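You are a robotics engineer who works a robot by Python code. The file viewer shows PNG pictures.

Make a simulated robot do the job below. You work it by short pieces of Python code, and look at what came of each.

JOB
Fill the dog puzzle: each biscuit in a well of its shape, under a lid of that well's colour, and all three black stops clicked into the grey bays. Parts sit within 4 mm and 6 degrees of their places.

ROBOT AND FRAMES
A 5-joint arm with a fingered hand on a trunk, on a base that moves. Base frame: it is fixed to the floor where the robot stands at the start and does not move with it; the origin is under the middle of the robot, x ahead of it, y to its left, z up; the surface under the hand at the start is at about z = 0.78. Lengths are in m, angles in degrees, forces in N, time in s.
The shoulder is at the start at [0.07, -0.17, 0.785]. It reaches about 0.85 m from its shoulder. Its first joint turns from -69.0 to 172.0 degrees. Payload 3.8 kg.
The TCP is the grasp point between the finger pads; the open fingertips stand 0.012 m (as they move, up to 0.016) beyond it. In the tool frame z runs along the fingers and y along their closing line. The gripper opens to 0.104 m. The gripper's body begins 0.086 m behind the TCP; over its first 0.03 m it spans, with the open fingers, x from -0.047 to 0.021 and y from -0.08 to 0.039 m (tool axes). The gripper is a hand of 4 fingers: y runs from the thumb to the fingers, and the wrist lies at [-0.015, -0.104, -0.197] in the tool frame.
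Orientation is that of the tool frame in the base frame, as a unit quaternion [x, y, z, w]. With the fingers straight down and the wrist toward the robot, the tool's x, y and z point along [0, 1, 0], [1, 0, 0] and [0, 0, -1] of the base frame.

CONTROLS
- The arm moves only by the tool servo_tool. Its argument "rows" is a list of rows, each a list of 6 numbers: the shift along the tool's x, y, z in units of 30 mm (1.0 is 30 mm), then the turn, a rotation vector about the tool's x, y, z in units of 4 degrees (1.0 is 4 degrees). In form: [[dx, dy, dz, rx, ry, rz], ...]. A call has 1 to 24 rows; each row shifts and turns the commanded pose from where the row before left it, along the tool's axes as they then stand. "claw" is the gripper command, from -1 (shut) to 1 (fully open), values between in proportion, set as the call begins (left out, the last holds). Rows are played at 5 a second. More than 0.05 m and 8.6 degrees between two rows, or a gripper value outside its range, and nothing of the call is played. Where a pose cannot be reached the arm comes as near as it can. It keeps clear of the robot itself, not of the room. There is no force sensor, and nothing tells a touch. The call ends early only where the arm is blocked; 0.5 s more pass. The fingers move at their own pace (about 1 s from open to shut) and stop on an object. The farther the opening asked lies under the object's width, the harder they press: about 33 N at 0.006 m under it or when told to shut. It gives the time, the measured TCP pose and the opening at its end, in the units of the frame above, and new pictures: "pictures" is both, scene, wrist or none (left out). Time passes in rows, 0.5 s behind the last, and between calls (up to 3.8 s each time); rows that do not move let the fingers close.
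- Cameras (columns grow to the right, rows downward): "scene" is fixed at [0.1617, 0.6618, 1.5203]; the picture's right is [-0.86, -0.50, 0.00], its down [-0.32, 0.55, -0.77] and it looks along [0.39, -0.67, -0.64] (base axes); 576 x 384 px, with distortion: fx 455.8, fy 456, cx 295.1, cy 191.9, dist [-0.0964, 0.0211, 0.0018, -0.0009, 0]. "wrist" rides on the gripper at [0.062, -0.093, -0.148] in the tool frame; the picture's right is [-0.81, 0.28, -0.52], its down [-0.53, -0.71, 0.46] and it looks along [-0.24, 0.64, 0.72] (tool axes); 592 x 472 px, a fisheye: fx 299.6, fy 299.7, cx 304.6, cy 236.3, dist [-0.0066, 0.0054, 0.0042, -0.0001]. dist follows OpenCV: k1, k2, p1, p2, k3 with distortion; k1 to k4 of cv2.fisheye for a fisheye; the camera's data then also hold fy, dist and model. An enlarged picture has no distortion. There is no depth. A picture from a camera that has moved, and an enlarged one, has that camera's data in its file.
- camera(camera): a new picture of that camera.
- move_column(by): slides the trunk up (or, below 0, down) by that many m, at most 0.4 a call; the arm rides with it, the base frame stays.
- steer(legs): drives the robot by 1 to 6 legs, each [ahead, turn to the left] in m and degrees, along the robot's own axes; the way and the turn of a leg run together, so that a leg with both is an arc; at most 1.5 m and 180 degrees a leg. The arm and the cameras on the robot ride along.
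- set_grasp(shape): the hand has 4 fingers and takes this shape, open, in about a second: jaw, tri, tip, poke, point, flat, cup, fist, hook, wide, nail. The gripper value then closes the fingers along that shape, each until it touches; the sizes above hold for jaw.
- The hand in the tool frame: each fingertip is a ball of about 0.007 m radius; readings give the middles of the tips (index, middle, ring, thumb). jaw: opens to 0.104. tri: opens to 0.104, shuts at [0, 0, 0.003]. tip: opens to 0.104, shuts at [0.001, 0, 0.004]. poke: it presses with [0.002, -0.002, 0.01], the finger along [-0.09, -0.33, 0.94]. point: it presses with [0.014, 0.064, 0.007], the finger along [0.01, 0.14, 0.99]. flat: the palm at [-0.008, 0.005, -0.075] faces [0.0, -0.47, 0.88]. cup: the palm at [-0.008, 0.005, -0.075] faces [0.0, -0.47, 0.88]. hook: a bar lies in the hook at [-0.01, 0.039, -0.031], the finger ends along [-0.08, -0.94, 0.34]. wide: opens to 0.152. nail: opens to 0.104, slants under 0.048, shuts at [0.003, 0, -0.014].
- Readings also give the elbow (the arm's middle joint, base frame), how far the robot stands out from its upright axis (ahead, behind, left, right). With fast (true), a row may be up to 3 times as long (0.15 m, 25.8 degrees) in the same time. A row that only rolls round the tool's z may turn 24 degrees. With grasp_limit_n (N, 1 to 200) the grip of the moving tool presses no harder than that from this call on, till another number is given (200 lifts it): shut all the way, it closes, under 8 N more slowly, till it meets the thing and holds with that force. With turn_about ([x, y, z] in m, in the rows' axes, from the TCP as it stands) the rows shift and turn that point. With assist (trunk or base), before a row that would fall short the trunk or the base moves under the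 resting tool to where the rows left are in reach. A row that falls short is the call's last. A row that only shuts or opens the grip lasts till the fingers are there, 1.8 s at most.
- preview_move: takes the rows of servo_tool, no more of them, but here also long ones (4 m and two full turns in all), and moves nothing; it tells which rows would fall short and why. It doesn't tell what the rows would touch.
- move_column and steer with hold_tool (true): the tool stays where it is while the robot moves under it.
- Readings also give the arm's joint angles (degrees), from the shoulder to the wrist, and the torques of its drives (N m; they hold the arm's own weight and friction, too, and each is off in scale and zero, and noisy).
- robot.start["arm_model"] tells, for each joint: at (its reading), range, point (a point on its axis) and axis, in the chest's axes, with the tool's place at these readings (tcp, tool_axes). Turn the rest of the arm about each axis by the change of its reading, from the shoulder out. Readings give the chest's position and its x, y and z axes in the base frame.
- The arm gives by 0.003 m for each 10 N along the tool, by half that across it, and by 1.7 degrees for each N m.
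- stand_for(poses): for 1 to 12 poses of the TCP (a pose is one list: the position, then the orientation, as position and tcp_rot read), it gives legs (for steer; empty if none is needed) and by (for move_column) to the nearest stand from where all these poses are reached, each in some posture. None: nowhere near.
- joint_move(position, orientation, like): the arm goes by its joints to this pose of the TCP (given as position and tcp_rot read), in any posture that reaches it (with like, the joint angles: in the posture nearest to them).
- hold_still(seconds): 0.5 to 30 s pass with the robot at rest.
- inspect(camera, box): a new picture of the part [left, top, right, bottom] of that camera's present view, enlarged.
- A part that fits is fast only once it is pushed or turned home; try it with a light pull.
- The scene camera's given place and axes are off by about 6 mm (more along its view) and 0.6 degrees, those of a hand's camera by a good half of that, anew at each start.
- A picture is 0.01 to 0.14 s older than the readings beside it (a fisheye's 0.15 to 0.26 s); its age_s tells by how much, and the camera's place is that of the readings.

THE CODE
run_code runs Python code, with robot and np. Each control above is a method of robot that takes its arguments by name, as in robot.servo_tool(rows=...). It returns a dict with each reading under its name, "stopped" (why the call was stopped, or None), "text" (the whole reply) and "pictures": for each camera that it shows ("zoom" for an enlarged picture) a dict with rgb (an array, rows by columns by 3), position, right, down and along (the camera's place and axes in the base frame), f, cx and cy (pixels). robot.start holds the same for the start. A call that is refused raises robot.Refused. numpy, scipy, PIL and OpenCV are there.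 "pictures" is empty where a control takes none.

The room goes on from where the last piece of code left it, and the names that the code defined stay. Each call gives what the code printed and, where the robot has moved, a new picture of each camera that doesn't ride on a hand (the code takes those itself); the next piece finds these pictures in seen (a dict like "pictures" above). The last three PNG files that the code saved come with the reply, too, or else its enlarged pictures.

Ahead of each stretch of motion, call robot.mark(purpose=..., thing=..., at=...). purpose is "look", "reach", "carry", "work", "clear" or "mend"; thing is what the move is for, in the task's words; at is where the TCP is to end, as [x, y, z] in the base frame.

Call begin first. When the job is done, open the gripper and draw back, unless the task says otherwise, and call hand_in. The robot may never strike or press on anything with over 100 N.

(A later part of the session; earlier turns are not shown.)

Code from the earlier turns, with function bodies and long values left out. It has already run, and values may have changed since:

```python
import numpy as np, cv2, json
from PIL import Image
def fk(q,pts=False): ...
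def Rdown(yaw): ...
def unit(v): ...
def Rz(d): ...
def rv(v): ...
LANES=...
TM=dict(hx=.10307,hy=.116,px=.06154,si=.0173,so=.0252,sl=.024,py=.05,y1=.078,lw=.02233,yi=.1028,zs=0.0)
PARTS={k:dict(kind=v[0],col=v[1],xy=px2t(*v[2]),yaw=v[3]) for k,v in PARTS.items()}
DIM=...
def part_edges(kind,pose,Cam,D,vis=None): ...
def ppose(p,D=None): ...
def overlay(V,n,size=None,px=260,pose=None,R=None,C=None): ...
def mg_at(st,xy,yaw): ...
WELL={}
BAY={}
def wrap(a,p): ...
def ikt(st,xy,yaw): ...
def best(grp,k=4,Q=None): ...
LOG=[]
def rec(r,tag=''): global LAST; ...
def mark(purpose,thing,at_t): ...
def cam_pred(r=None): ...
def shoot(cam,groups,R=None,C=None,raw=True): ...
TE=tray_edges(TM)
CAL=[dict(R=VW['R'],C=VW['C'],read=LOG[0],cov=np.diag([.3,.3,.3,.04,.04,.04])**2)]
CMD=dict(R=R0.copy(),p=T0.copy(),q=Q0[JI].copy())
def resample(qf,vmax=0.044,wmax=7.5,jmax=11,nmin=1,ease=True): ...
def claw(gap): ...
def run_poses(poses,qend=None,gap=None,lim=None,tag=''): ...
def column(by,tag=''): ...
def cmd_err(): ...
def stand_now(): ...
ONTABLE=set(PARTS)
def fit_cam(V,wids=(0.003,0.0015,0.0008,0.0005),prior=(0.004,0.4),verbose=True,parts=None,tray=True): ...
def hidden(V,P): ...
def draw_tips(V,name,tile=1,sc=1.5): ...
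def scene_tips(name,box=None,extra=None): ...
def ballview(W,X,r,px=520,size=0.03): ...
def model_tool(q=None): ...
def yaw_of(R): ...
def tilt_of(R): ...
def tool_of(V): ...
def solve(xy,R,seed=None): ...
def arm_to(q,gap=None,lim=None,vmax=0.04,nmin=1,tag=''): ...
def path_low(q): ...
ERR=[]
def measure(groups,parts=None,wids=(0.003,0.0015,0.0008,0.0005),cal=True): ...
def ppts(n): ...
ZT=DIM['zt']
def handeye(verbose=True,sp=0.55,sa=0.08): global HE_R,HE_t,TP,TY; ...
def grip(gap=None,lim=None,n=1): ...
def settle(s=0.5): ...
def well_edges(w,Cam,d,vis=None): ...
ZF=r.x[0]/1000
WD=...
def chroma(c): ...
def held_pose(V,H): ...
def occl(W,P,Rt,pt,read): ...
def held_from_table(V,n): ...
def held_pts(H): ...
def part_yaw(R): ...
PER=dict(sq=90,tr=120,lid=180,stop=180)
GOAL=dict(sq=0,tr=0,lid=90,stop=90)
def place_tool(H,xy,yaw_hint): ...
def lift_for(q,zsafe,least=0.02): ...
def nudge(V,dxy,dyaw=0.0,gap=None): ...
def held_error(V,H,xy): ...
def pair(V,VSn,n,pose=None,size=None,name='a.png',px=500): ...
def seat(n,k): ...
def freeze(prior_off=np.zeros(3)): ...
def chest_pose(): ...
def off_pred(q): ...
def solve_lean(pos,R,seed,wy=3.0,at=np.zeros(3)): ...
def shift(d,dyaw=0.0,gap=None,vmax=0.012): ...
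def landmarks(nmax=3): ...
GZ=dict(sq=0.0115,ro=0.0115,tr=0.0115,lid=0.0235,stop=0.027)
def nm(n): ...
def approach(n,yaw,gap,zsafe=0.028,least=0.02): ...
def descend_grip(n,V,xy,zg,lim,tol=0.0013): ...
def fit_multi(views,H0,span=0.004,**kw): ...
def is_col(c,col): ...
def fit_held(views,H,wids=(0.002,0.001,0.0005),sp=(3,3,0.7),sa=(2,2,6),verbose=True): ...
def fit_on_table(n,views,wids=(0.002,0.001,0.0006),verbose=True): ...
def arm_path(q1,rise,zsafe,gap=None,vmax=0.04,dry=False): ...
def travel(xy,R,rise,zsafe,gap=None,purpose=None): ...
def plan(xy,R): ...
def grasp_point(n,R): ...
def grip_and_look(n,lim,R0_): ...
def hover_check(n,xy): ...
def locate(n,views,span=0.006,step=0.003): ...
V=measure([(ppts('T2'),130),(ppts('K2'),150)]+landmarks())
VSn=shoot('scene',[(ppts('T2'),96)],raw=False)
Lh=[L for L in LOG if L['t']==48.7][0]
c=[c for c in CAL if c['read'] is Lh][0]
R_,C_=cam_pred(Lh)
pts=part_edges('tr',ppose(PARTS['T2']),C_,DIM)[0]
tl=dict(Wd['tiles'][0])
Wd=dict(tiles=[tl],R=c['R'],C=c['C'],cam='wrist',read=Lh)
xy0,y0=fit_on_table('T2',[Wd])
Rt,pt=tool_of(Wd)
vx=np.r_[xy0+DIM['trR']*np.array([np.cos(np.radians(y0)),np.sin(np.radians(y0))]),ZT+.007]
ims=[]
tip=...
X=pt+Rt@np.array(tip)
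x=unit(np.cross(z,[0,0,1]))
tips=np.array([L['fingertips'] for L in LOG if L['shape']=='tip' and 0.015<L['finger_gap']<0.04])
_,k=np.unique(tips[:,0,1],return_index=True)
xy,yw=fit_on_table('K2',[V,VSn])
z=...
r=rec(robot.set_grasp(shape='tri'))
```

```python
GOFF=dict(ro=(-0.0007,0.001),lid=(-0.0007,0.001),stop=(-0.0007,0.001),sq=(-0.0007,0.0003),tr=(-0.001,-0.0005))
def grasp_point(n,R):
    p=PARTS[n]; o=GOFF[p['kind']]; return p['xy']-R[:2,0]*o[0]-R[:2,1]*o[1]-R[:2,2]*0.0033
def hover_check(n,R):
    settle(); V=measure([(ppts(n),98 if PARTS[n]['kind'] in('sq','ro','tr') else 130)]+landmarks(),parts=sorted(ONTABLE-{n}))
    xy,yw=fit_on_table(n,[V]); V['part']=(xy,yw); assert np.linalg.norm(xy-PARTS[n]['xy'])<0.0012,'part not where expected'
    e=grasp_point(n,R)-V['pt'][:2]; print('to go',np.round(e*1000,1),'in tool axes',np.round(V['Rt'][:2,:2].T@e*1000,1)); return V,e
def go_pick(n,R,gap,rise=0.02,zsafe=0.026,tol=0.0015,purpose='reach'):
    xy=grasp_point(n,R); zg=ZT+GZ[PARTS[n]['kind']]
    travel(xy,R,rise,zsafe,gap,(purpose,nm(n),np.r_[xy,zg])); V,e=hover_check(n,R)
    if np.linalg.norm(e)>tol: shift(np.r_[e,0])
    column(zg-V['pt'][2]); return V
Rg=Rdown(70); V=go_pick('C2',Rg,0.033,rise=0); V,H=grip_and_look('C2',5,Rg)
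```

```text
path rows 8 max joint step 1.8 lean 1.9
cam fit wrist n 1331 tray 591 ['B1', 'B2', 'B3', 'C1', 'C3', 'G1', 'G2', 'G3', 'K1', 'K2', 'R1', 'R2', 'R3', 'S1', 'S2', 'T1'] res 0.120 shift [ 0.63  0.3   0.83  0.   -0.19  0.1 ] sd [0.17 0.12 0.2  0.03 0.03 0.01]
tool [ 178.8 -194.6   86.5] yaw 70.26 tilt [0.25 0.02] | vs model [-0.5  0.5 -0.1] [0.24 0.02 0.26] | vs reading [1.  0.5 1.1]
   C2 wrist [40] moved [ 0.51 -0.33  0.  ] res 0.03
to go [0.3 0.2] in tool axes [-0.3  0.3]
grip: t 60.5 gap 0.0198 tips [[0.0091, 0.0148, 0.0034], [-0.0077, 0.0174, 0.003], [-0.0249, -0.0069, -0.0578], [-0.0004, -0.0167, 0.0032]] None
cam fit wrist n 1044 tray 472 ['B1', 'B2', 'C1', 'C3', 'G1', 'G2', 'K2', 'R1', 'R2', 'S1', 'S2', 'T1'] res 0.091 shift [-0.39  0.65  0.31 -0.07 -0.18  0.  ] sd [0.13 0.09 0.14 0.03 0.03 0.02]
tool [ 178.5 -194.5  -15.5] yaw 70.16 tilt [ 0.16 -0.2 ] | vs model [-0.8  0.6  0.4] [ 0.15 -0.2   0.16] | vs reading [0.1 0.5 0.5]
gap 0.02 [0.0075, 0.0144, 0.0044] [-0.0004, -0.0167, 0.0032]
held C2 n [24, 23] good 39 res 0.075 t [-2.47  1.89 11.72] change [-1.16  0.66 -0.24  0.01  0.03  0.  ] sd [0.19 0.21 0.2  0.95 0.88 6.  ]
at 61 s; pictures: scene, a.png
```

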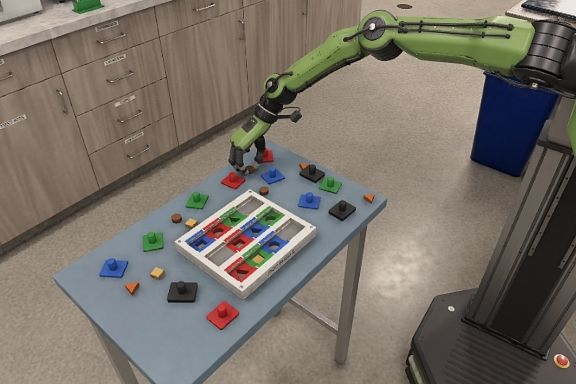

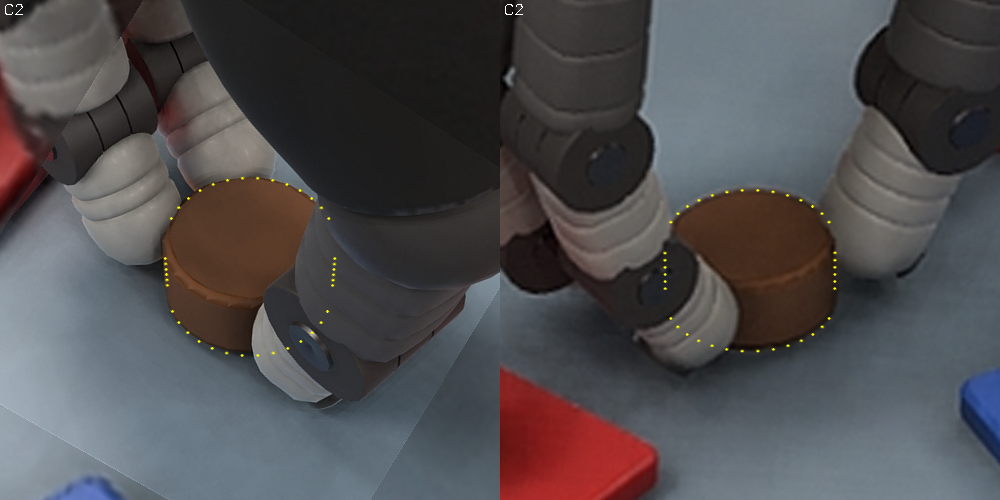

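```python
settle(1.5); print(LAST['finger_gap'],LAST['fingertips'])
V=measure([(held_pts(H),98)]+landmarks()); H=fit_held([V],H,sp=(2,2,.2),sa=(.5,.5,1))
```

```text
0.0181 [[0.0075, 0.0144, 0.0044], [-0.0086, 0.0172, 0.004], [-0.0252, -0.0051, -0.0637], [-0.0004, -0.0167, 0.0032]]
cam fit wrist n 1038 tray 470 ['B1', 'B2', 'C1', 'C3', 'G1', 'G2', 'K2', 'R1', 'R2', 'S1', 'S2', 'T1'] res 0.093 shift [-0.38  0.65  0.21 -0.06 -0.18 -0.  ] sd [0.13 0.1  0.15 0.03 0.03 0.02]
tool [ 178.5 -194.5  -15.6] yaw 70.16 tilt [ 0.17 -0.2 ] | vs model [-0.8  0.6  0.3] [ 0.16 -0.2   0.16] | vs reading [0.1 0.5 0.4]
held C2 n [23] good 21 res 0.077 t [-2.38  2.12 11.73] change [0.08 0.23 0.01 0.02 0.03 0.  ] sd [0.15 0.22 0.2  0.5  0.49 1.  ]
at 63 s; pictures: scene, 272_zoom.png, 273_zoom.png, 274_zoom.png
```

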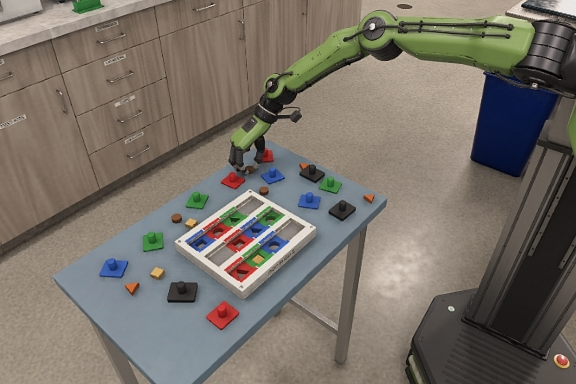

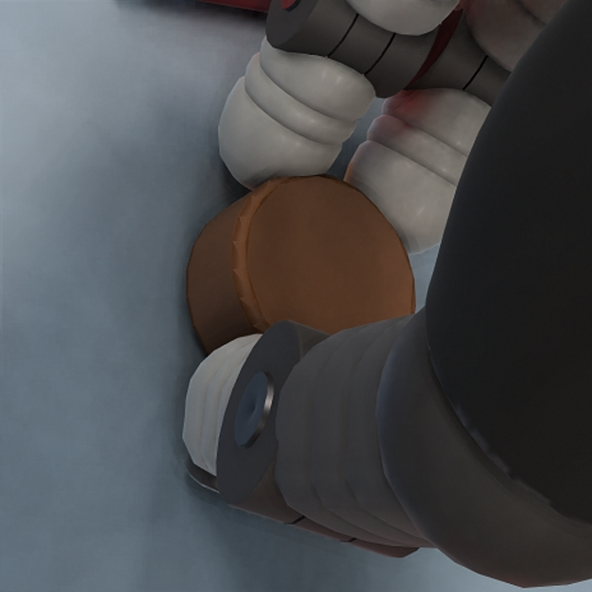

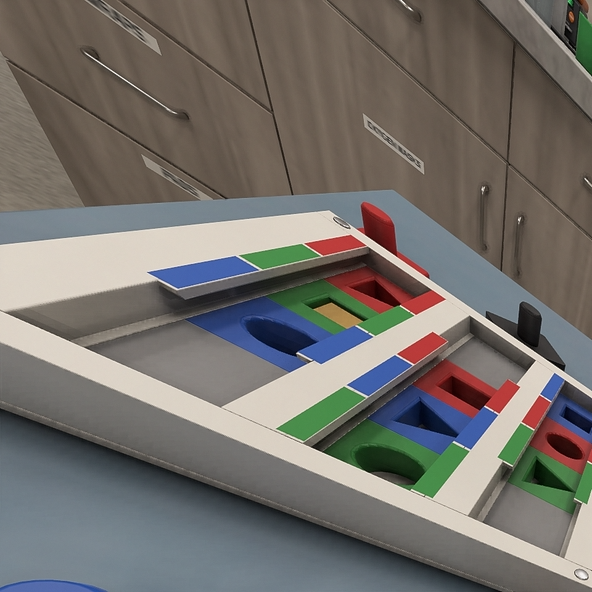

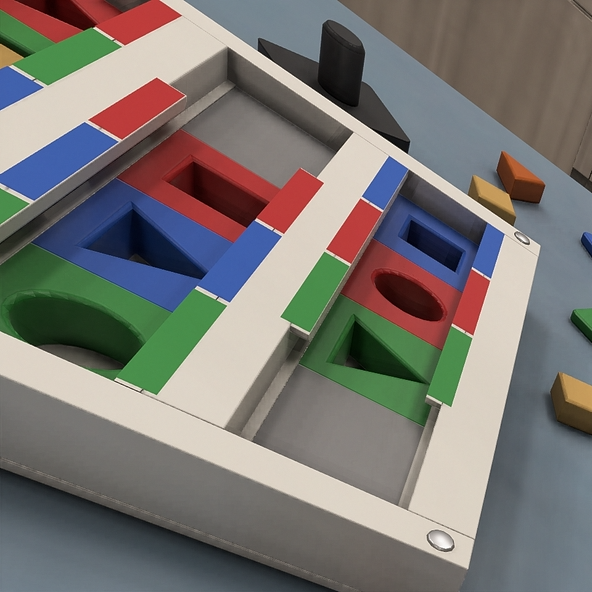

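```python
def lane_dist(P):
    """distance of points to the tray's solid top (rails, walls) and to the lanes' floor"""
    d=np.zeros(len(P))
    for li,ws,sg in LANES:
        x=np.abs(P[:,0]-li*TM['px']); y=P[:,1]*sg; ye=TM['y1']-2.5*TM['py']
        dr=np.where(y>ye,TM['si']-x,np.minimum(TM['lw']-x,np.hypot(ye-y,np.maximum(TM['si']-x,0))))
        d=np.maximum(d,np.minimum(dr,TM['yi']-np.abs(y)))
    return np.minimum(np.hypot(d,np.maximum(P[:,2],0)),P[:,2]-ZF+0.001)
def finger_pts(tips,open_by=0):
    P=[];Rr=[]
    for i,t in enumerate(np.array(tips)):
        if t[2]<-.02: continue
        sl=[(.12,.38,-1),(0,.38,-1),(0,.38,-1),(0,-.62,-1)][i]; t=t+[0,open_by*(1 if i<3 else -1),0]
        for s in np.linspace(0,.02,9): P.append(t+s*np.array(sl)); Rr.append((.0073 if i==3 else .0067)+s*.06)
    return np.array(P),np.array(Rr)
def clearance(R,p,tips,open_by):
    return min((lane_dist(P@R.T+p)-Rr).min() for P,Rr in(finger_pts(tips,0),finger_pts(tips,open_by)))
def place_pose(H,xy,yaw):
    """tool orientation and TCP that put the held part's bottom centre on (xy,0), turned right, with the hand near this yaw"""
    kind=PARTS[H['n']]['kind']; R=Rz(yaw-yaw_of(H['R0']))@H['R0']
    if kind!='ro': R=Rz(wrap(GOAL[kind]-part_yaw(R@H['R']),PER[kind]))@R
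    return R,np.r_[xy,0]-R@H['t']
def release_height(H,k,yaw,open_by=0.003,marg=0.0008):
    R,p=place_pose(H,WELL[k]['c'],yaw)
    for zb in np.arange(ZF+0.0005,0.006,0.00025):
        if clearance(R,p+[0,0,zb],LAST['fingertips'],open_by)>marg: break
    return zb
def look_held(H,tilt=2):
    settle(); V=measure([(held_pts(H),98 if PARTS[H['n']]['kind'] in('sq','ro','tr') else 130)]+landmarks()); VSn=shoot('scene',[(V['pt'],96)],raw=False)
    H=fit_held([V,VSn],H,sp=(2,2,.7),sa=(tilt,tilt,4)); pair(V,VSn,H['n'],held_pose(V,H)); assert H['cnt']>22 and V['n']>150,'poor fit'
    return V,H
def carry_biscuit(H,k,yaw,zb):
    n=H['n']; R,p=place_pose(H,WELL[k]['c'],yaw); mark('carry',nm(n),p+[0,0,zb])
    travel(p[:2],R,0.02,0.028); V,H=look_held(H); e,ey,z=held_error(V,H,WELL[k]['c'])
    if np.linalg.norm(e)>0.0008 or abs(ey)>1.5: shift(np.r_[e,0],ey)
    column(zb-z); V,H=look_held(H); e,ey,z=held_error(V,H,WELL[k]['c']); print('clearance %.1f'%(1000*clearance(V['Rt'],V['pt'],LAST['fingertips'],0.003)),'gap',LAST['finger_gap'])
    return V,H,e,ey
def let_go(H,k,gap):
    n=H['n']; mark('clear',nm(n),model_tool()[1]+[0,0,0.03]); grip(gap); settle()
    pose=(Rz(0),np.r_[WELL[k]['c'],WD['zb']]); V=shoot('wrist',[(pose[1],98)]); VSn=shoot('scene',[(pose[1],96)],raw=False); pair(V,VSn,n,pose,name='b.png')
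print([(y,round(release_height(H,(-1,3),y)*1000,1)) for y in range(70,101,5)])
V,H,e,ey=carry_biscuit(H,(-1,3),82,release_height(H,(-1,3),82))
```

```text
[(70, np.float64(-2.5)), (75, np.float64(-4.5)), (80, np.float64(-10.0)), (85, np.float64(-10.0)), (90, np.float64(-7.5)), (95, np.float64(-3.2)), (100, np.float64(-1.7))]
cam fit wrist n 481 tray 339 ['G2', 'K1', 'R1', 'R3'] res 0.103 shift [-1.21 -0.4  -0.77  0.   -0.25 -0.09] sd [0.14 0.2  0.23 0.06 0.04 0.02]
tool [-66.4 -25.8  31.6] yaw 82.00 tilt [ 0.34 -0.13] | vs model [-1.8 -1.2 -0.3] [ 0.34 -0.13  0.01] | vs reading [-0.4 -0.5 -0.4]
held C2 n [24, 19] good 41 res 0.065 t [-2.24  2.04 11.67] change [ 0.14 -0.09 -0.05  1.04  0.4  -0.01] sd [0.18 0.2  0.25 1.69 1.61 4.  ]
part [-63.85 -24.01  19.9 ] to go [1.78 1.58] yaw 0.00 tilt [0.6 0.8]
cam fit wrist n 482 tray 324 ['G2', 'K1', 'R1', 'R3'] res 0.103 shift [-0.56 -1.24 -0.67 -0.   -0.18  0.04] sd [0.13 0.15 0.21 0.05 0.04 0.03]
tool [-64.1 -23.    1.6] yaw 82.02 tilt [-0.23 -0.53] | vs model [-1.3  0.  -0.4] [ 0.32 -0.27  0.06] | vs reading [-0.1 -1.2 -0.4]
held C2 n [16, 20] good 33 res 0.062 t [-2.2   1.82 11.59] change [ 0.05 -0.22 -0.09  0.57 -0.   -0.02] sd [0.23 0.21 0.26 1.74 1.67 4.  ]
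part [-61.59 -21.55 -10.01] to go [-0.47 -0.89] yaw 0.00 tilt [0.3 2. ]
clearance 1.2 gap 0.0165
at 69 s; pictures: scene, a.png
```

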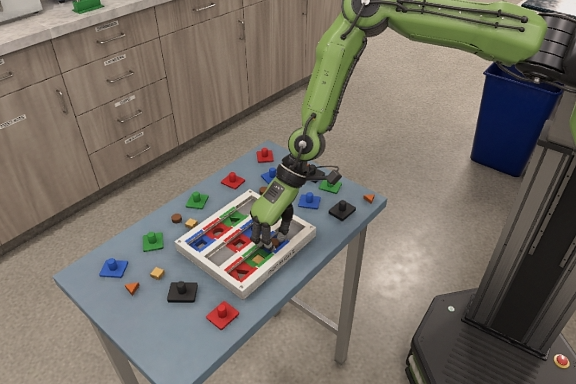

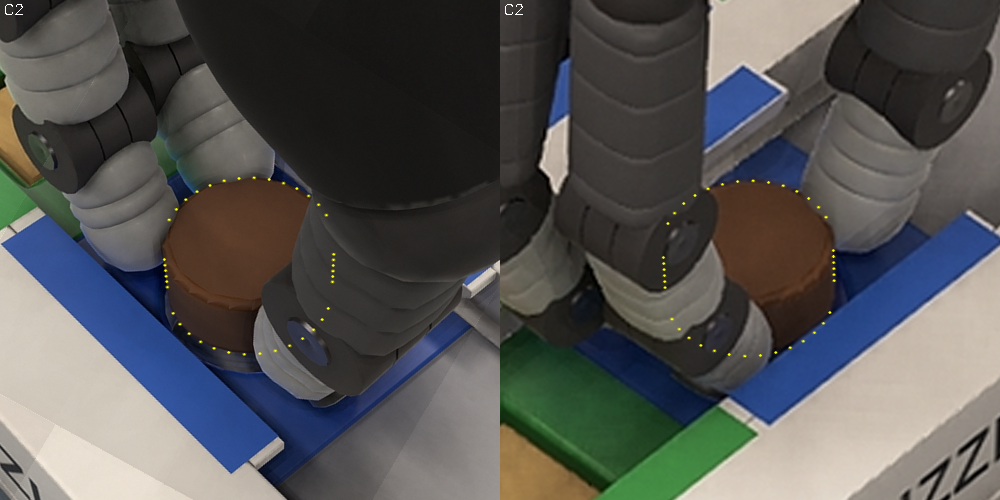

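```python
let_go(H,(-1,3),0.029)
```

```text
grip: t 70.1 gap 0.0279 tips [[0.009, 0.0221, 0.0041], [-0.0086, 0.0214, 0.0036], [-0.025, -0.0075, -0.0557], [-0.0003, -0.0223, 0.0026]] None
at 71 s; pictures: scene, b.png
```

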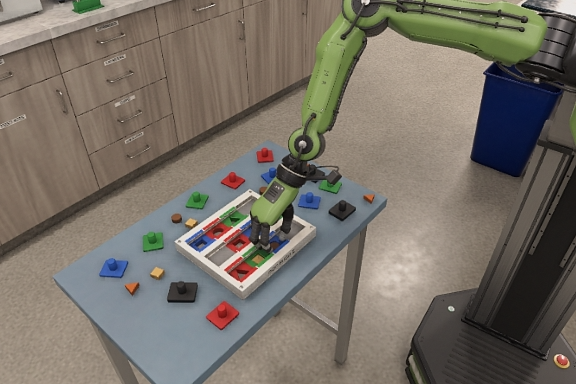

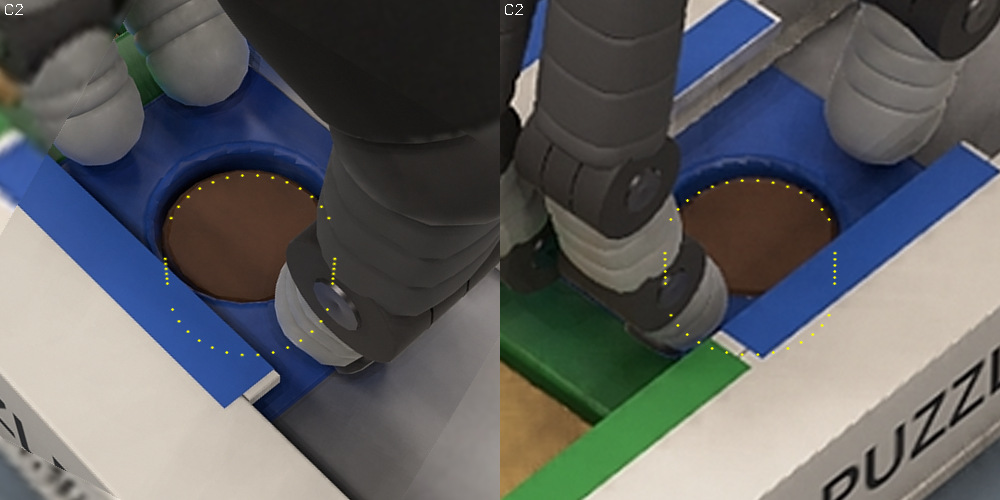

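```python
GOFF.update(ro=(0.0002,0.001),lid=(0.0002,0.001),stop=(0.0002,0.001),sq=(0.,0.)); GZ['tr']=0.0117
def grasp_point(n,R):
    p=PARTS[n]
    if p['kind']=='tr':
        a=np.radians(yaw_of(R)+wrap(p['yaw']-yaw_of(R),120)); return p['xy']+DIM['trR']*np.array([np.cos(a),np.sin(a)])-R[:2,1]*0.0168-R[:2,2]*0.0033
    o=GOFF[p['kind']] if LAST['shape']=='tri' else (0,0); return p['xy']-R[:2,0]*o[0]-R[:2,1]*o[1]-R[:2,2]*0.0033
def go_pick(n,R,gap,rise=0.02,zsafe=0.026,tol=0.0015,purpose='reach'):
    xy=grasp_point(n,R); zg=ZT+GZ[PARTS[n]['kind']]
    travel(xy,R,rise,zsafe,gap,(purpose,nm(n),np.r_[xy,zg])); V,e=hover_check(n,R)
    if np.linalg.norm(e)>tol: shift(np.r_[0.75*e,0])
    column(zg-V['pt'][2]); return V
Rg=Rdown(131.5)@rv([0,-3.5,0]); V=go_pick('T3',Rg,0.029); V,e=hover_check('T3',Rg); print(LAST['finger_gap'],LAST['fingertips'])
VSn=shoot('scene',[(V['pt'],96)],raw=False); pair(V,VSn,'T3')
```

```text
Traceback (most recent call last):
  File "code61", line 10, in go_pick
    travel(xy,R,rise,zsafe,gap,(purpose,nm(n),np.r_[xy,zg])); V,e=hover_check(n,R)
    ~~~~~~^^^^^^^^^^^^^^^^^^^^^^^^^^^^^^^^^^^^^^^^^^^^^^^^^^
  File "code48", line 20, in travel
    q,z=plan(xy,R); z0=model_tool()[1][2]
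        ~~~~^^^^^^
  File "code48", line 30, in plan
    q,z=solve(xy,R); o=off_pred(q); q,z=solve(np.array(xy)-o[:2],R,seed=q); return q,z+o[2]
                                        ~~~~~^^^^^^^^^^^^^^^^^^^^^^^^^^^^^
  File "code33", line 39, in solve
    assert (q>LO+1).all() and (q<HI-1).all(),('limits',q)
           ^^^^^^^^^^^^^^^^^^^^^^^^^^^^^^^^^
AssertionError: ('limits', array([-65.004 ,  66.7878,  91.2771,  18.4187,  34.203 ]))
at 71 s; pictures: none, as the robot has not moved
```

```python
Rg=Rdown(130)@rv([0,-4,0]); print(plan(grasp_point('T3',Rg),Rg)); V=go_pick('T3',Rg,0.029); V,e=hover_check('T3',Rg); print(LAST['finger_gap'],LAST['fingertips'])
VSn=shoot('scene',[(V['pt'],96)],raw=False); pair(V,VSn,'T3')
```

```text
(array([-64.3377,  65.4287,  91.3952,  17.2203,  34.0134]), np.float64(-0.13872145978060518))
cam fit wrist n 356 tray 44 ['B2', 'B3', 'C3', 'G2', 'G3', 'R1'] res 0.062 shift [ 0.53 -0.71 -1.67  0.1  -0.19 -0.16] sd [0.34 0.35 0.66 0.1  0.07 0.05]
tool [-130.  -303.2   25.4] yaw 129.96 tilt [ 2.71 -3.16] | vs model [ 0.7  1.8 -0.6] [ 0.14 -0.09 -0.04] | vs reading [ 1.3 -0.4 -1.5]
   T3 wrist [45] moved [ 0.19  0.89 -0.05] res 0.02
to go [-1.1 -1.5] in tool axes [ 1.8 -0.5]
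cam fit wrist n 270 tray 0 ['B2', 'B3', 'C3', 'G3', 'R1'] res 0.063 shift [ 0.81 -0.35  0.32  0.1   0.03 -0.19] sd [0.4  0.46 0.8  0.16 0.1  0.06]
tool [-130.8 -305.2  -14.6] yaw 130.04 tilt [ 2.71 -2.94] | vs model [0.8 0.8 0.6] [0.25 0.03 0.03] | vs reading [ 1.1 -0.1  0.5]
   T3 wrist [29] moved [ 0.17  0.5  -0.06] res 0.03
to go [-0.4  0.5] in tool axes [-0.   0.7]
0.0279 [[0.009, 0.0221, 0.0041], [-0.0086, 0.0214, 0.0036], [-0.025, -0.0075, -0.0557], [-0.0003, -0.0223, 0.0026]]
at 78 s; pictures: scene, a.png
```

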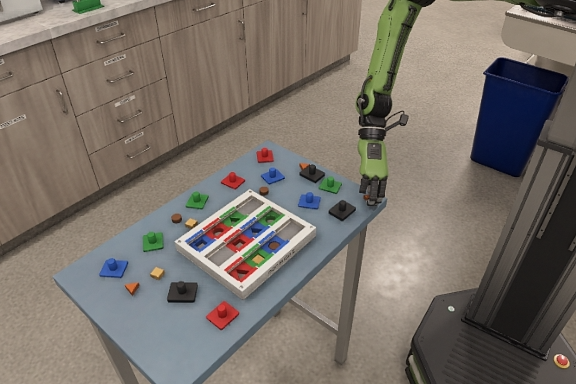

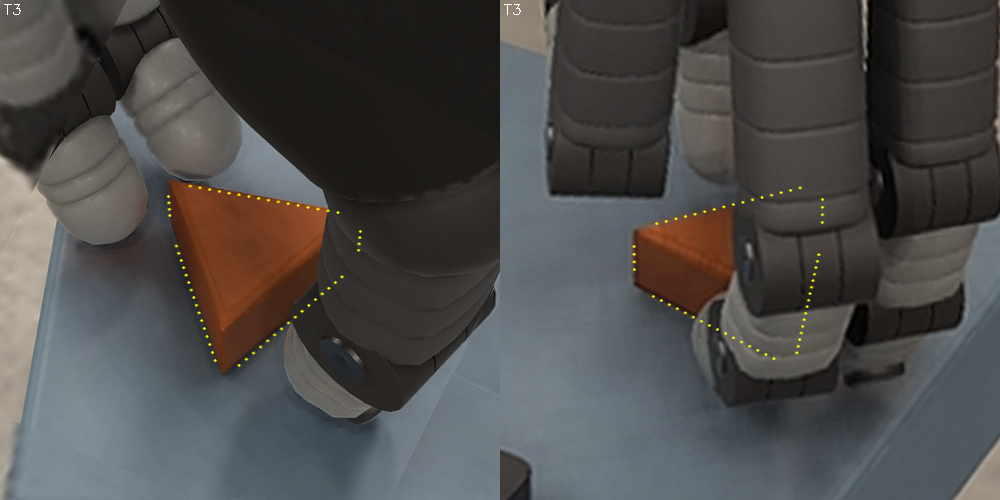

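```python
def grip_and_look(n,lim,R0_,wait=0.8):
    grip(None,lim); ONTABLE.discard(n); settle(wait)
    V=measure([(ppts(n),98 if PARTS[n]['kind'] in('sq','ro','tr') else 130)]+landmarks()); VSn=shoot('scene',[(V['pt'],96)],raw=False); print('gap',LAST['finger_gap'],[t for t in LAST['fingertips'] if t[2]>-.02])
    H=fit_held([V,VSn],held_from_table(V,n),wids=(0.003,0.0015,0.0008,0.0005),sp=(2,2,.4),sa=(1,1,6)); H['R0']=R0_; pair(V,VSn,n,held_pose(V,H)); return V,H
V,H=grip_and_look('T3',3,Rg)
```

```text
grip: t 79.4 gap 0.0099 tips [[0.0096, 0.0075, 0.0044], [-0.0084, 0.0145, 0.0047], [-0.025, -0.0075, -0.0557], [-0.0003, -0.0163, 0.0027]] None
cam fit wrist n 265 tray 0 ['B2', 'B3', 'C3', 'G3', 'R1'] res 0.062 shift [ 0.79 -0.07  0.62 -0.04  0.08 -0.19] sd [0.39 0.47 0.79 0.16 0.1  0.06]
tool [-130.8 -305.3  -14.6] yaw 130.04 tilt [ 2.72 -2.94] | vs model [0.8 0.8 0.6] [0.26 0.03 0.03] | vs reading [ 1.  -0.2  0.5]
gap 0.0094 [[0.0096, 0.0075, 0.0044], [-0.0084, 0.0145, 0.0047], [0.0004, -0.015, 0.0031]]
held T3 n [18, 13] good 30 res 0.041 t [-1.85 -0.12 12.94] change [ 0.15 -1.28 -0.12  0.07 -0.15  0.69] sd [0.2  0.21 0.25 0.99 0.96 1.34]
at 80 s; pictures: scene, a.png
```

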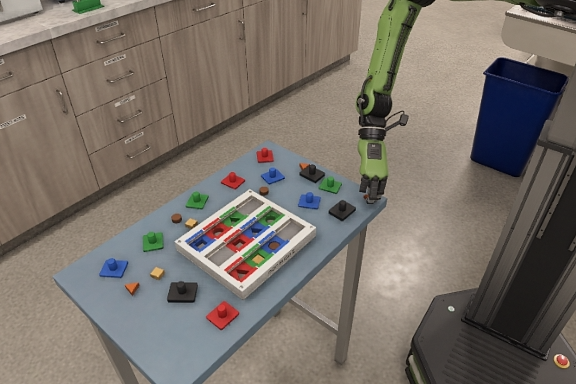

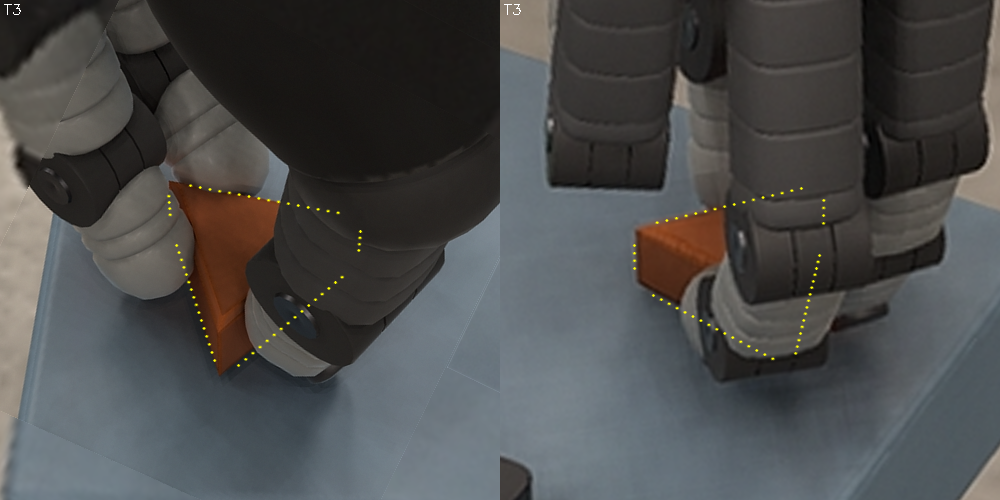

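```python
def carry_biscuit(H,k,yaw,zb=None,tol=0.0008):
    n=H['n']; R,p=place_pose(H,WELL[k]['c'],yaw); zb=release_height(H,k,yaw) if zb is None else zb; print('yaw %.1f release at %.1f'%(yaw_of(R),zb*1000))
    mark('carry',nm(n),p+[0,0,zb])
    travel(p[:2],R,0.02,0.028); V,H=look_held(H); e,ey,z=held_error(V,H,WELL[k]['c'])
    if np.linalg.norm(e)>tol or abs(ey)>1.8: shift(np.r_[0.75*e,0],ey)
    column(zb-z); V,H=look_held(H); e,ey,z=held_error(V,H,WELL[k]['c']); print('clearance %.1f'%(1000*clearance(V['Rt'],V['pt'],LAST['fingertips'],0.003)),'gap',LAST['finger_gap'])
    return V,H,e,ey
V,H,e,ey=carry_biscuit(H,(0,2),112)
```

```text
yaw 111.8 release at 0.0
path rows 13 max joint step 5.3 lean 22.1
Traceback (most recent call last):
  File "code64", line 9, in <module>
    V,H,e,ey=carry_biscuit(H,(0,2),112)
             ~~~~~~~~~~~~~^^^^^^^^^^^^^
  File "code64", line 5, in carry_biscuit
    travel(p[:2],R,0.02,0.028); V,H=look_held(H); e,ey,z=held_error(V,H,WELL[k]['c'])
    ~~~~~~^^^^^^^^^^^^^^^^^^^^
  File "code48", line 27, in travel
    arm_path(q,rise,zsafe,gap)
    ~~~~~~~~^^^^^^^^^^^^^^^^^^
  File "code48", line 16, in arm_path
    print('path rows',len(QS),'max joint step %.1f lean %.1f'%(st,lean)); assert st<9 and lean<22
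                                                                                 ^^^^^^^^^^^^^^^^
AssertionError
at 80 s; pictures: none, as the robot has not moved
```

```python
def arm_path(q1,rise,zsafe,gap=None,vmax=0.04,dry=False):
    """straight up by 'rise', then a rounded joint path to q1 that is above zsafe once it is 2 cm under way"""
    Ra,A=model_tool(); qa=CMD['q'].copy(); Rb,B=model_tool(q1)
    for extra in np.arange(0,0.09,0.01):
        r1=rise+extra*.6; Q=[qa]
        for u in np.linspace(0,1,5)[1:]: Q.append(solve_lean(A+[0,0,r1*u],Ra,Q[-1],wy=0.6))
        q2=solve_lean(A+[0,0,r1+0.015+extra],Ra,Q[-1],wy=0.6); qs=Q[-1]
        Q+=[(1-u)**2*qs+2*u*(1-u)*q2+u*u*q1 for u in np.linspace(0,1,41)[1:]]
        P=np.array([model_tool(q)[1] for q in Q]); far=np.linalg.norm(P[:,:2]-A[:2],axis=1)>0.02
        if not far.any() or P[far,2].min()>=min(zsafe,B[2])-0.002: break
    else: raise AssertionError('no path')
    Q=np.array(Q); lean=max(np.degrees(np.arccos(-model_tool(q)[0][2,2].clip(-1,1))) for q in Q)
    s=np.linspace(0,1,len(Q)); QS=resample(lambda u:np.array([np.interp(u,s,Q[:,j]) for j in range(5)]),vmax,7.0,10)
    print('path rows',len(QS),'extra %.2f lean %.1f'%(extra,lean)); assert lean<25
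    if not dry: run_poses([fk(u) for u in QS],q1,gap)
V,H,e,ey=carry_biscuit(H,(0,2),112)
```

```text
yaw 111.8 release at 0.0
path rows 13 extra 0.02 lean 12.4
cam fit wrist n 888 tray 512 ['B3', 'C1', 'C3', 'G1', 'G2', 'K3', 'R3', 'S2'] res 0.063 shift [-0.81 -1.85 -0.46  0.23 -0.25 -0.06] sd [0.24 0.26 0.17 0.05 0.04 0.02]
tool [ -6.6 -27.8 162. ] yaw 111.82 tilt [ 1.72 -3.88] | vs model [-1.4  1.6  0.7] [ 0.23 -0.17 -0.02] | vs reading [-0.1 -1.3  0.1]
held T3 n [18, 7] good 17 res 0.024 t [-1.71 -0.23 13.02] change [ 0.14 -0.11  0.08  0.12 -0.1   1.24] sd [0.28 0.43 0.51 1.8  1.88 1.34]
Traceback (most recent call last):
  File "code65", line 17, in <module>
    V,H,e,ey=carry_biscuit(H,(0,2),112)
             ~~~~~~~~~~~~~^^^^^^^^^^^^^
  File "code64", line 5, in carry_biscuit
    travel(p[:2],R,0.02,0.028); V,H=look_held(H); e,ey,z=held_error(V,H,WELL[k]['c'])
                                    ~~~~~~~~~^^^
  File "code59", line 31, in look_held
    H=fit_held([V,VSn],H,sp=(2,2,.7),sa=(tilt,tilt,4)); pair(V,VSn,H['n'],held_pose(V,H)); assert H['cnt']>22 and V['n']>150,'poor fit'
                                                                                                  ^^^^^^^^^^^^^^^^^^^^^^^^^^
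AssertionError: poor fit
at 84 s; pictures: scene, a.png
```

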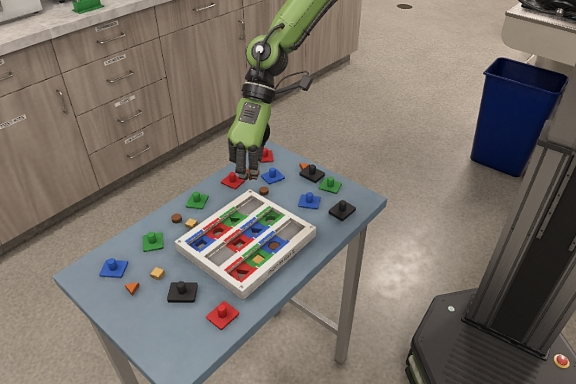

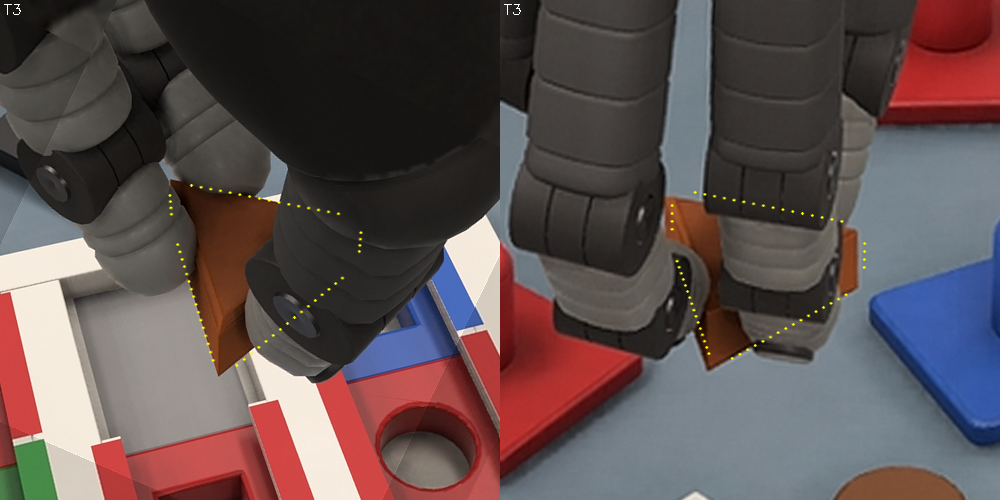

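```python
def look_held(H,tilt=1.5,wait=0.5,need=14):
    if wait: settle(wait)
    V=measure([(held_pts(H),98 if PARTS[H['n']]['kind'] in('sq','ro','tr') else 130)]+landmarks()); VSn=shoot('scene',[(V['pt'],96)],raw=False); V['scene']=VSn
    H=fit_held([V,VSn] if V['pt'][2]<0.07 else [V],H,sp=(2,2,.5),sa=(tilt,tilt,3)); pair(V,VSn,H['n'],held_pose(V,H)); assert H['cnt']>need and V['n']>150,'poor fit'
    return V,H
k=(0,2); V=measure([(TE[0],150)],cal=False); e,ey,z=held_error(V,H,WELL[k]['c'])
shift(np.r_[0.75*e,0],ey if abs(ey)>1 else 0); column(0.0002-z); V,H=look_held(H); e,ey,z=held_error(V,H,WELL[k]['c']); print('clearance %.1f'%(1000*clearance(V['Rt'],V['pt'],LAST['fingertips'],0.003)),'gap',LAST['finger_gap'])
pair(V,V['scene'],'T3',held_pose(V,H),px=700)
```

```text
cam fit wrist n 910 tray 512 ['B3', 'C1', 'C3', 'G1', 'G2', 'K3', 'R3', 'S2'] res 0.053 shift [-0.59 -2.01 -0.57  0.27 -0.22 -0.07] sd [0.23 0.27 0.17 0.05 0.04 0.02]
tool [ -6.4 -27.9 162. ] yaw 111.81 tilt [ 1.75 -3.85] | vs model [-1.2  1.5  0.6] [ 0.26 -0.13 -0.03] | vs reading [ 0.1 -1.4  0.1]
part [ -3.76 -26.95 149.22] to go [ 0.76 -1.12] yaw 0.04 tilt [-0.4 -0.1]
cam fit wrist n 658 tray 389 ['B3', 'C1', 'G2', 'R3', 'S2'] res 0.086 shift [ 0.92  0.21  0.53 -0.05 -0.02 -0.02] sd [0.13 0.18 0.18 0.06 0.03 0.02]
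tool [ -4.9 -28.9  13.5] yaw 111.86 tilt [ 1.61 -3.84] | vs model [-0.2  1.4  1.2] [ 0.14 -0.3   0.01] | vs reading [1.  0.1 0.4]
held T3 n [18, 5] good 19 res 0.058 t [-1.71 -0.27 13.03] change [ 0.14 -0.15  0.09  0.02 -0.06  1.19] sd [0.2  0.41 0.4  1.43 1.44 1.29]
part [ -2.34 -28.15   0.67] to go [-0.66  0.09] yaw 1.17 tilt [-0.4 -0. ]
clearance 1.8 gap 0.0099
at 87 s; pictures: scene, a.png
```

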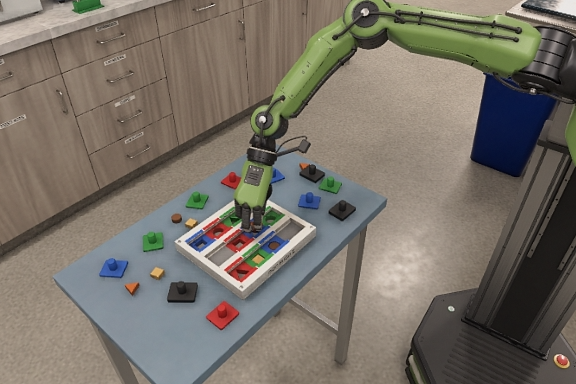

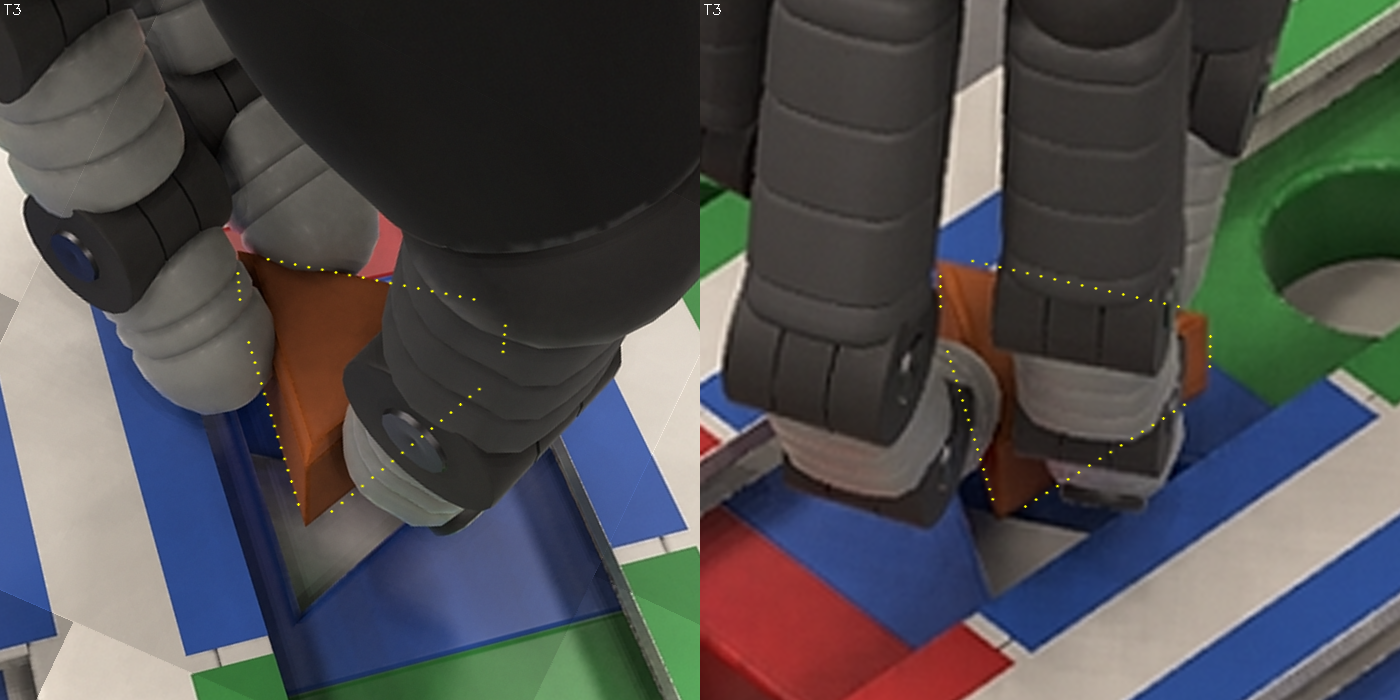

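```python
let_go(H,(0,2),0.028)
```

```text
grip: t 88.5 gap 0.0259 tips [[0.0079, 0.0206, 0.0038], [-0.0084, 0.0215, 0.0036], [-0.0253, -0.0068, -0.0549], [0.0, -0.0229, 0.0023]] None
at 89 s; pictures: scene, b.png
```

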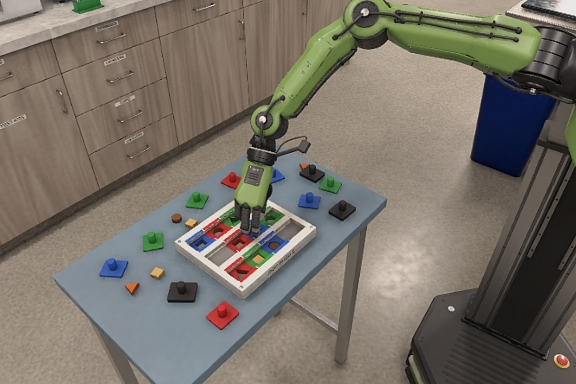

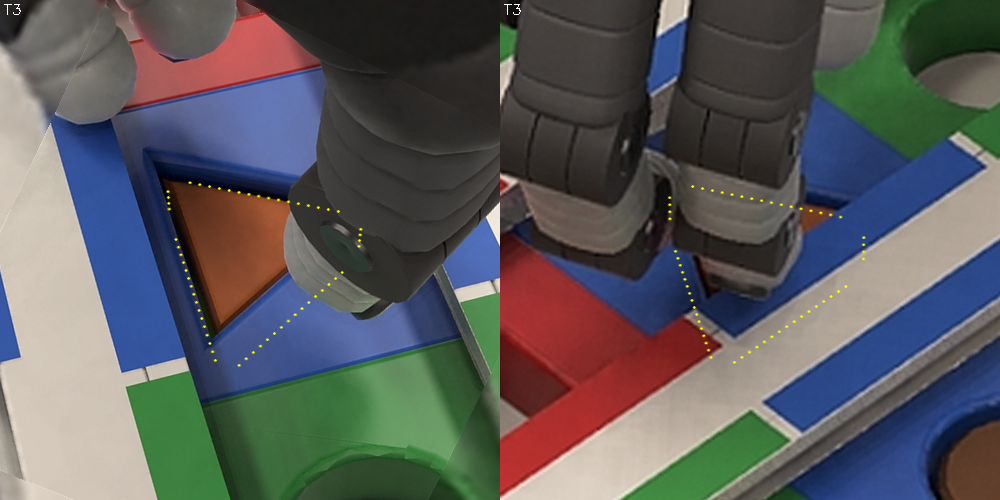

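```python
def opq(n,tgt,ST_):
    p=PARTS[n]
    if p['kind'] in('lid','stop'):
        yp=np.arange(55,126,5.); d=wrap(90-p['yaw'],180); sg=1 if tgt else -1
        pl=mg_at(ST_,BAY[tgt],yp)
        if p['kind']=='lid': pl=np.minimum(pl,mg_at(ST_,BAY[tgt]+[0,sg*.053],yp))
        return np.max([np.minimum(mg_at(ST_,p['xy'],yp-dd),pl).max(1) for dd in([d,d-180*np.sign(d)] if abs(d)>75 else [d])],0)
    if p['kind']=='tr':
        mm=np.array([-8,0,8.]); a=p['yaw']%120
        return np.max([np.minimum(mg_at(ST_,p['xy'],y+mm),mg_at(ST_,WELL[tgt]['xy'],y2+mm)).max(1) for y in(a,a+120) for y2 in(0,120)],0)
    ys={'sq':90+wrap(p['yaw'],90)+np.array([0]),'ro':np.arange(0,46,5.) if n=='C3' else np.arange(60,125,5.)}[p['kind']]
    return np.minimum(mg_at(ST_,p['xy'],ys).max(1),mg_at(ST_,WELL[tgt]['xy'],[88])[:,0])
STN=np.stack(np.meshgrid(np.arange(-0.60,-0.455,0.01),np.arange(-0.40,0.11,0.01),np.arange(35,116,2.5),indexing='ij'),-1).reshape(-1,3)
OPS={'S2':(0,3),'S1':(1,1),'C1':(0,1),'T1':(-1,1),'G1':0,'B1':0,'R3':0,'K1':0,'R1':-1,'G3':-1,'B3':-1,'K2':-1,'T2':(1,3),'C3':(1,2),'B2':1,'R2':1,'G2':1,'K3':1}
QO={n:opq(n,t,STN) for n,t in OPS.items()}
for g in(['S2','S1','C1','T1'],['S2','S1','C1','T1','G1','B1','R3','K1'],['G1','B1','R3','K1'],['R1','G3','B3','K2'],['T2'],['C3'],['T2','C3'],['B2','R2','G2','K3'],['R1','G3','B3','K2','T2','C3','B2','R2','G2','K3'],['R1','G3','B3','K2','B2','R2','G2','K3']): best(g,3)
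```

```text
['S2', 'S1', 'C1', 'T1']
    [-0.46 -0.13 80.  ] 5.2 {'S2': 9, 'S1': 11, 'C1': 6, 'T1': 5}
    [-0.46 -0.1  77.5 ] 4.8 {'S2': 8, 'S1': 11, 'C1': 6, 'T1': 5}
    [-0.46 -0.11 77.5 ] 4.6 {'S2': 9, 'S1': 11, 'C1': 6, 'T1': 5}
['S2', 'S1', 'C1', 'T1', 'G1', 'B1', 'R3', 'K1']
    [-0.51 -0.11 82.5 ] 4.4 {'S2': 9, 'S1': 12, 'C1': 5, 'T1': 4, 'G1': 5, 'B1': 5, 'R3': 11, 'K1': 8}
    [-0.51 -0.1  82.5 ] 4.0 {'S2': 9, 'S1': 12, 'C1': 4, 'T1': 5, 'G1': 4, 'B1': 4, 'R3': 10, 'K1': 7}
    [-0.5  -0.11 82.5 ] 3.9 {'S2': 9, 'S1': 12, 'C1': 4, 'T1': 5, 'G1': 6, 'B1': 4, 'R3': 11, 'K1': 7}
['G1', 'B1', 'R3', 'K1']
    [-0.46 -0.15 70.  ] 6.9 {'G1': 7, 'B1': 7, 'R3': 9, 'K1': 11}
    [-0.46 -0.13 67.5 ] 6.5 {'G1': 7, 'B1': 7, 'R3': 7, 'K1': 11}
    [-0.47 -0.13 67.5 ] 6.4 {'G1': 6, 'B1': 7, 'R3': 9, 'K1': 11}
['R1', 'G3', 'B3', 'K2']
    [-0.56 -0.17 52.5 ] 9.9 {'R1': 10, 'G3': 11, 'B3': 13, 'K2': 12}
    [-0.55 -0.17 52.5 ] 9.7 {'R1': 10, 'G3': 11, 'B3': 14, 'K2': 12}
    [-0.57 -0.06 40.  ] 9.7 {'R1': 10, 'G3': 13, 'B3': 13, 'K2': 11}
['T2']
    [-0.46  0.02 35.  ] 12.1 {'T2': 12}
    [-0.5  -0.03 42.5 ] 12.0 {'T2': 12}
    [-0.46  0.01 35.  ] 11.7 {'T2': 12}
['C3']
    [-0.48 -0.2  65.  ] 15.6 {'C3': 16}
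    [-0.46 -0.16 60.  ] 15.6 {'C3': 16}
    [-0.46 -0.11 55.  ] 15.5 {'C3': 16}
['T2', 'C3']
    [-0.5  -0.03 42.5 ] 12.0 {'T2': 12, 'C3': 13}
    [-0.51 -0.05 45.  ] 11.6 {'T2': 12, 'C3': 13}
    [-0.51 -0.02 42.5 ] 11.5 {'T2': 12, 'C3': 13}
['B2', 'R2', 'G2', 'K3']
    [-0.46 -0.29 62.5 ] 7.9 {'B2': 13, 'R2': 8, 'G2': 8, 'K3': 9}
    [-0.51 -0.28 70.  ] 7.9 {'B2': 13, 'R2': 8, 'G2': 8, 'K3': 10}
    [-0.51 -0.29 75.  ] 7.7 {'B2': 13, 'R2': 8, 'G2': 10, 'K3': 8}
['R1', 'G3', 'B3', 'K2', 'T2', 'C3', 'B2', 'R2', 'G2', 'K3']
    [-0.52 -0.21 60.  ] 4.0 {'R1': 8, 'G3': 4, 'B3': 9, 'K2': 6, 'T2': 5, 'C3': 12, 'B2': 13, 'R2': 4, 'G2': 4, 'K3': 10}
    [-0.49 -0.1  47.5 ] 3.2 {'R1': 5, 'G3': 5, 'B3': 7, 'K2': 5, 'T2': 4, 'C3': 12, 'B2': 13, 'R2': 4, 'G2': 3, 'K3': 9}
    [-0.46 -0.06 42.5 ] 3.2 {'R1': 4, 'G3': 3, 'B3': 5, 'K2': 3, 'T2': 6, 'C3': 11, 'B2': 13, 'R2': 5, 'G2': 3, 'K3': 7}
['R1', 'G3', 'B3', 'K2', 'B2', 'R2', 'G2', 'K3']
    [-0.5  -0.17 55.  ] 5.9 {'R1': 7, 'G3': 6, 'B3': 9, 'K2': 7, 'B2': 14, 'R2': 6, 'G2': 7, 'K3': 9}
    [-0.51 -0.19 57.5 ] 5.1 {'R1': 8, 'G3': 5, 'B3': 9, 'K2': 6, 'B2': 14, 'R2': 6, 'G2': 6, 'K3': 10}
    [-0.49 -0.22 57.5 ] 5.1 {'R1': 9, 'G3': 6, 'B3': 11, 'K2': 6, 'B2': 13, 'R2': 8, 'G2': 5, 'K3': 12}
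at 89 s; pictures: none, as the robot has not moved
```

```python
hs=np.arange(40,96,5.)
for c in[(-.50,-.13),(-.48,-.13),(-.50,-.10),(-.48,-.17)]:
    S_=np.c_[np.tile(c,(len(hs),1)),hs]; print(c,hs.astype(int))
    for n,t in OPS.items(): print('   ',n,' '.join('%3d'%v if v>0 else '  .' for v in opq(n,t,S_)))
```

```text
(-0.5, -0.13) [40 45 50 55 60 65 70 75 80 85 90 95]
    S2   .   .   .   0   7   5  10  10   9   9   5   .
    S1   .   .   .   .   .   .   3   0  11  12  11  10
    C1   .   .  11   9   7   7   7   8   7   2   .   .
    T1   .   .   .   .   .   .   .   .   .   1   5   6
    G1   .   .   .   .   .   .   2   .   8   5   0   .
    B1   .   .   .   .   .   7   6   4   4   3   4   5
    R3   .   .   .   .   .  10  11  11  12  11   8   7
    K1   .   .   .   .   3  12   9   7   7   6   8   8
    R1   .   5   6   4   3   3   2   2   1   .   .   .
    G3   .   8   6   2   .   .   .   .   .   .   .   .
    B3   1  10   8   5   1   .   .   .   .   .   .   .
    K2  11  11   6   2   .   .   .   .   .   .   .   .
    T2   .   .   2   .   .   .   .   .   .   .   .   .
    C3   .   .  10  13  14  11   3   .   .   .   .   .
    B2  10  13  13  13  13  12  10   9   9   8   4   .
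    R2   .   .   3   3   2   0   .   .   .   .   .   .
    G2   .   .   1   5   6  13  12  10   7   6   2   .
    K3   8   9   9   6   4   3   1   0   .   .   .   .
(-0.48, -0.13) [40 45 50 55 60 65 70 75 80 85 90 95]
    S2   .   .   .   5  10  11  10   9   9   9   3   .
    S1   .   .   .   .   .   0  10   .   8  11  11   8
    C1   .   2  10   8   7   6   6   7   6   1   .   .
    T1   .   .   .   .   .   .   .   .   .   3   5   6
    G1   .   .   .   .   .   .   3   8   9   6   2   .
    B1   .   .   .   .   .   7   5   4   3   3   4   6
    R3   .   .   .   .   .   6   9  10  11  10   8   6
    K1   .   .   .   .   1  12   9   7   7   6   8   6
    R1   .   5   6   3   2   2   3   2   .   .   .   .
    G3   .   7   5   0   .   .   .   .   .   .   .   .
    B3   .   9   7   3   .   .   .   .   .   .   .   .
    K2  11  10   5   .   .   .   .   .   .   .   .   .
    T2   .   .   .   .   .   .   .   .   .   .   .   .
    C3   .   .  11  14  14   8   .   .   .   .   .   .
    B2  10  12  13  12  12  10   9   8   7   7   5   0
    R2   .   6   6   5   4   3   3   0   .   .   .   .
    G2   .   .   2   6  13  12  11   9   7   4   3   2
    K3   7   8   8   5   4   2   1   0   .   .   .   .
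(-0.5, -0.1) [40 45 50 55 60 65 70 75 80 85 90 95]
    S2   .   .   .   6   .  10   9   9   8   8   2   .
    S1   .   .   .   .   .   5   7   0  11  11  10   7
    C1   .   6   9   7   6   6   6   7   5   1   .   .
    T1   .   .   .   .   .   .   .   .   2   4   4   5
    G1   .   .   .   .   .   .   7   8   7   4   1   .
    B1   .   .   .   .   3   6   5   4   4   4   4   5
    R3   .   .   .   .   5   9  10  11  11   9   8   6
    K1   .   .   .   .  10  10   8   6   7   7   9   5
    R1   3   7   4   2   2   2   2   1   0   .   .   .
    G3   7   7   2   .   .   .   .   .   .   .   .   .
    B3   9   9   5   1   .   .   .   .   .   .   .   .
    K2  13   8   3   .   .   .   .   .   .   .   .   .
    T2   .   4   2   .   .   .   .   .   .   .   .   .
    C3   .   5  13  14  12   8   0   .   .   .   .   .
    B2  13  13  13  13  13  11  10   9   9   6   0   .
    R2   .   .   0   0   .   .   .   .   .   .   .   .
    G2   .   .   .   3   9  12  10   8   7   5   1   .
    K3   8   9   7   5   3   2   1   0   .   .   .   .
(-0.48, -0.17) [40 45 50 55 60 65 70 75 80 85 90 95]
    S2   .   .   .   .   4   5   4  11  10   9   8   1
    S1   .   .   .   .   .   .   3   1   8  12  12  11
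    C1   .   .   5  11   9   8   8   8   8   4   .   .
    T1   .   .   .   .   .   .   .   .   .   0   0   5
    G1   .   .   .   .   .   .   .   7   .   7   5   0
    B1   .   .   .   .   .   1   8   5   4   4   4   5
    R3   .   .   .   .   .   .  10  12  12  12  10   8
    K1   .   .   .   .   .   3  12   9   7   7   6   8
    R1   .   .   6   6   5   3   2   3   1   .   .   .
    G3   .   .   6   3   .   .   .   .   .   .   .   .
    B3   .   0   8   7   4   0   .   .   .   .   .   .
    K2   3   9  11   2   .   .   .   .   .   .   .   .
    T2   .   .   .   .   .   .   .   .   .   .   .   0
    C3   .   .   2  13  14  14   5   .   .   .   .   .
    B2   .  11  13  13  12  12  10   9   8   7   7   5
    R2   .   7   8   6   5   4   4   4   1   .   .   .
    G2   .   .   .   4   7  12  12  11   8   7   4   3
    K3   8   9  11   8   6   4   2   1   0   .   .   .
at 89 s; pictures: none, as the robot has not moved
```

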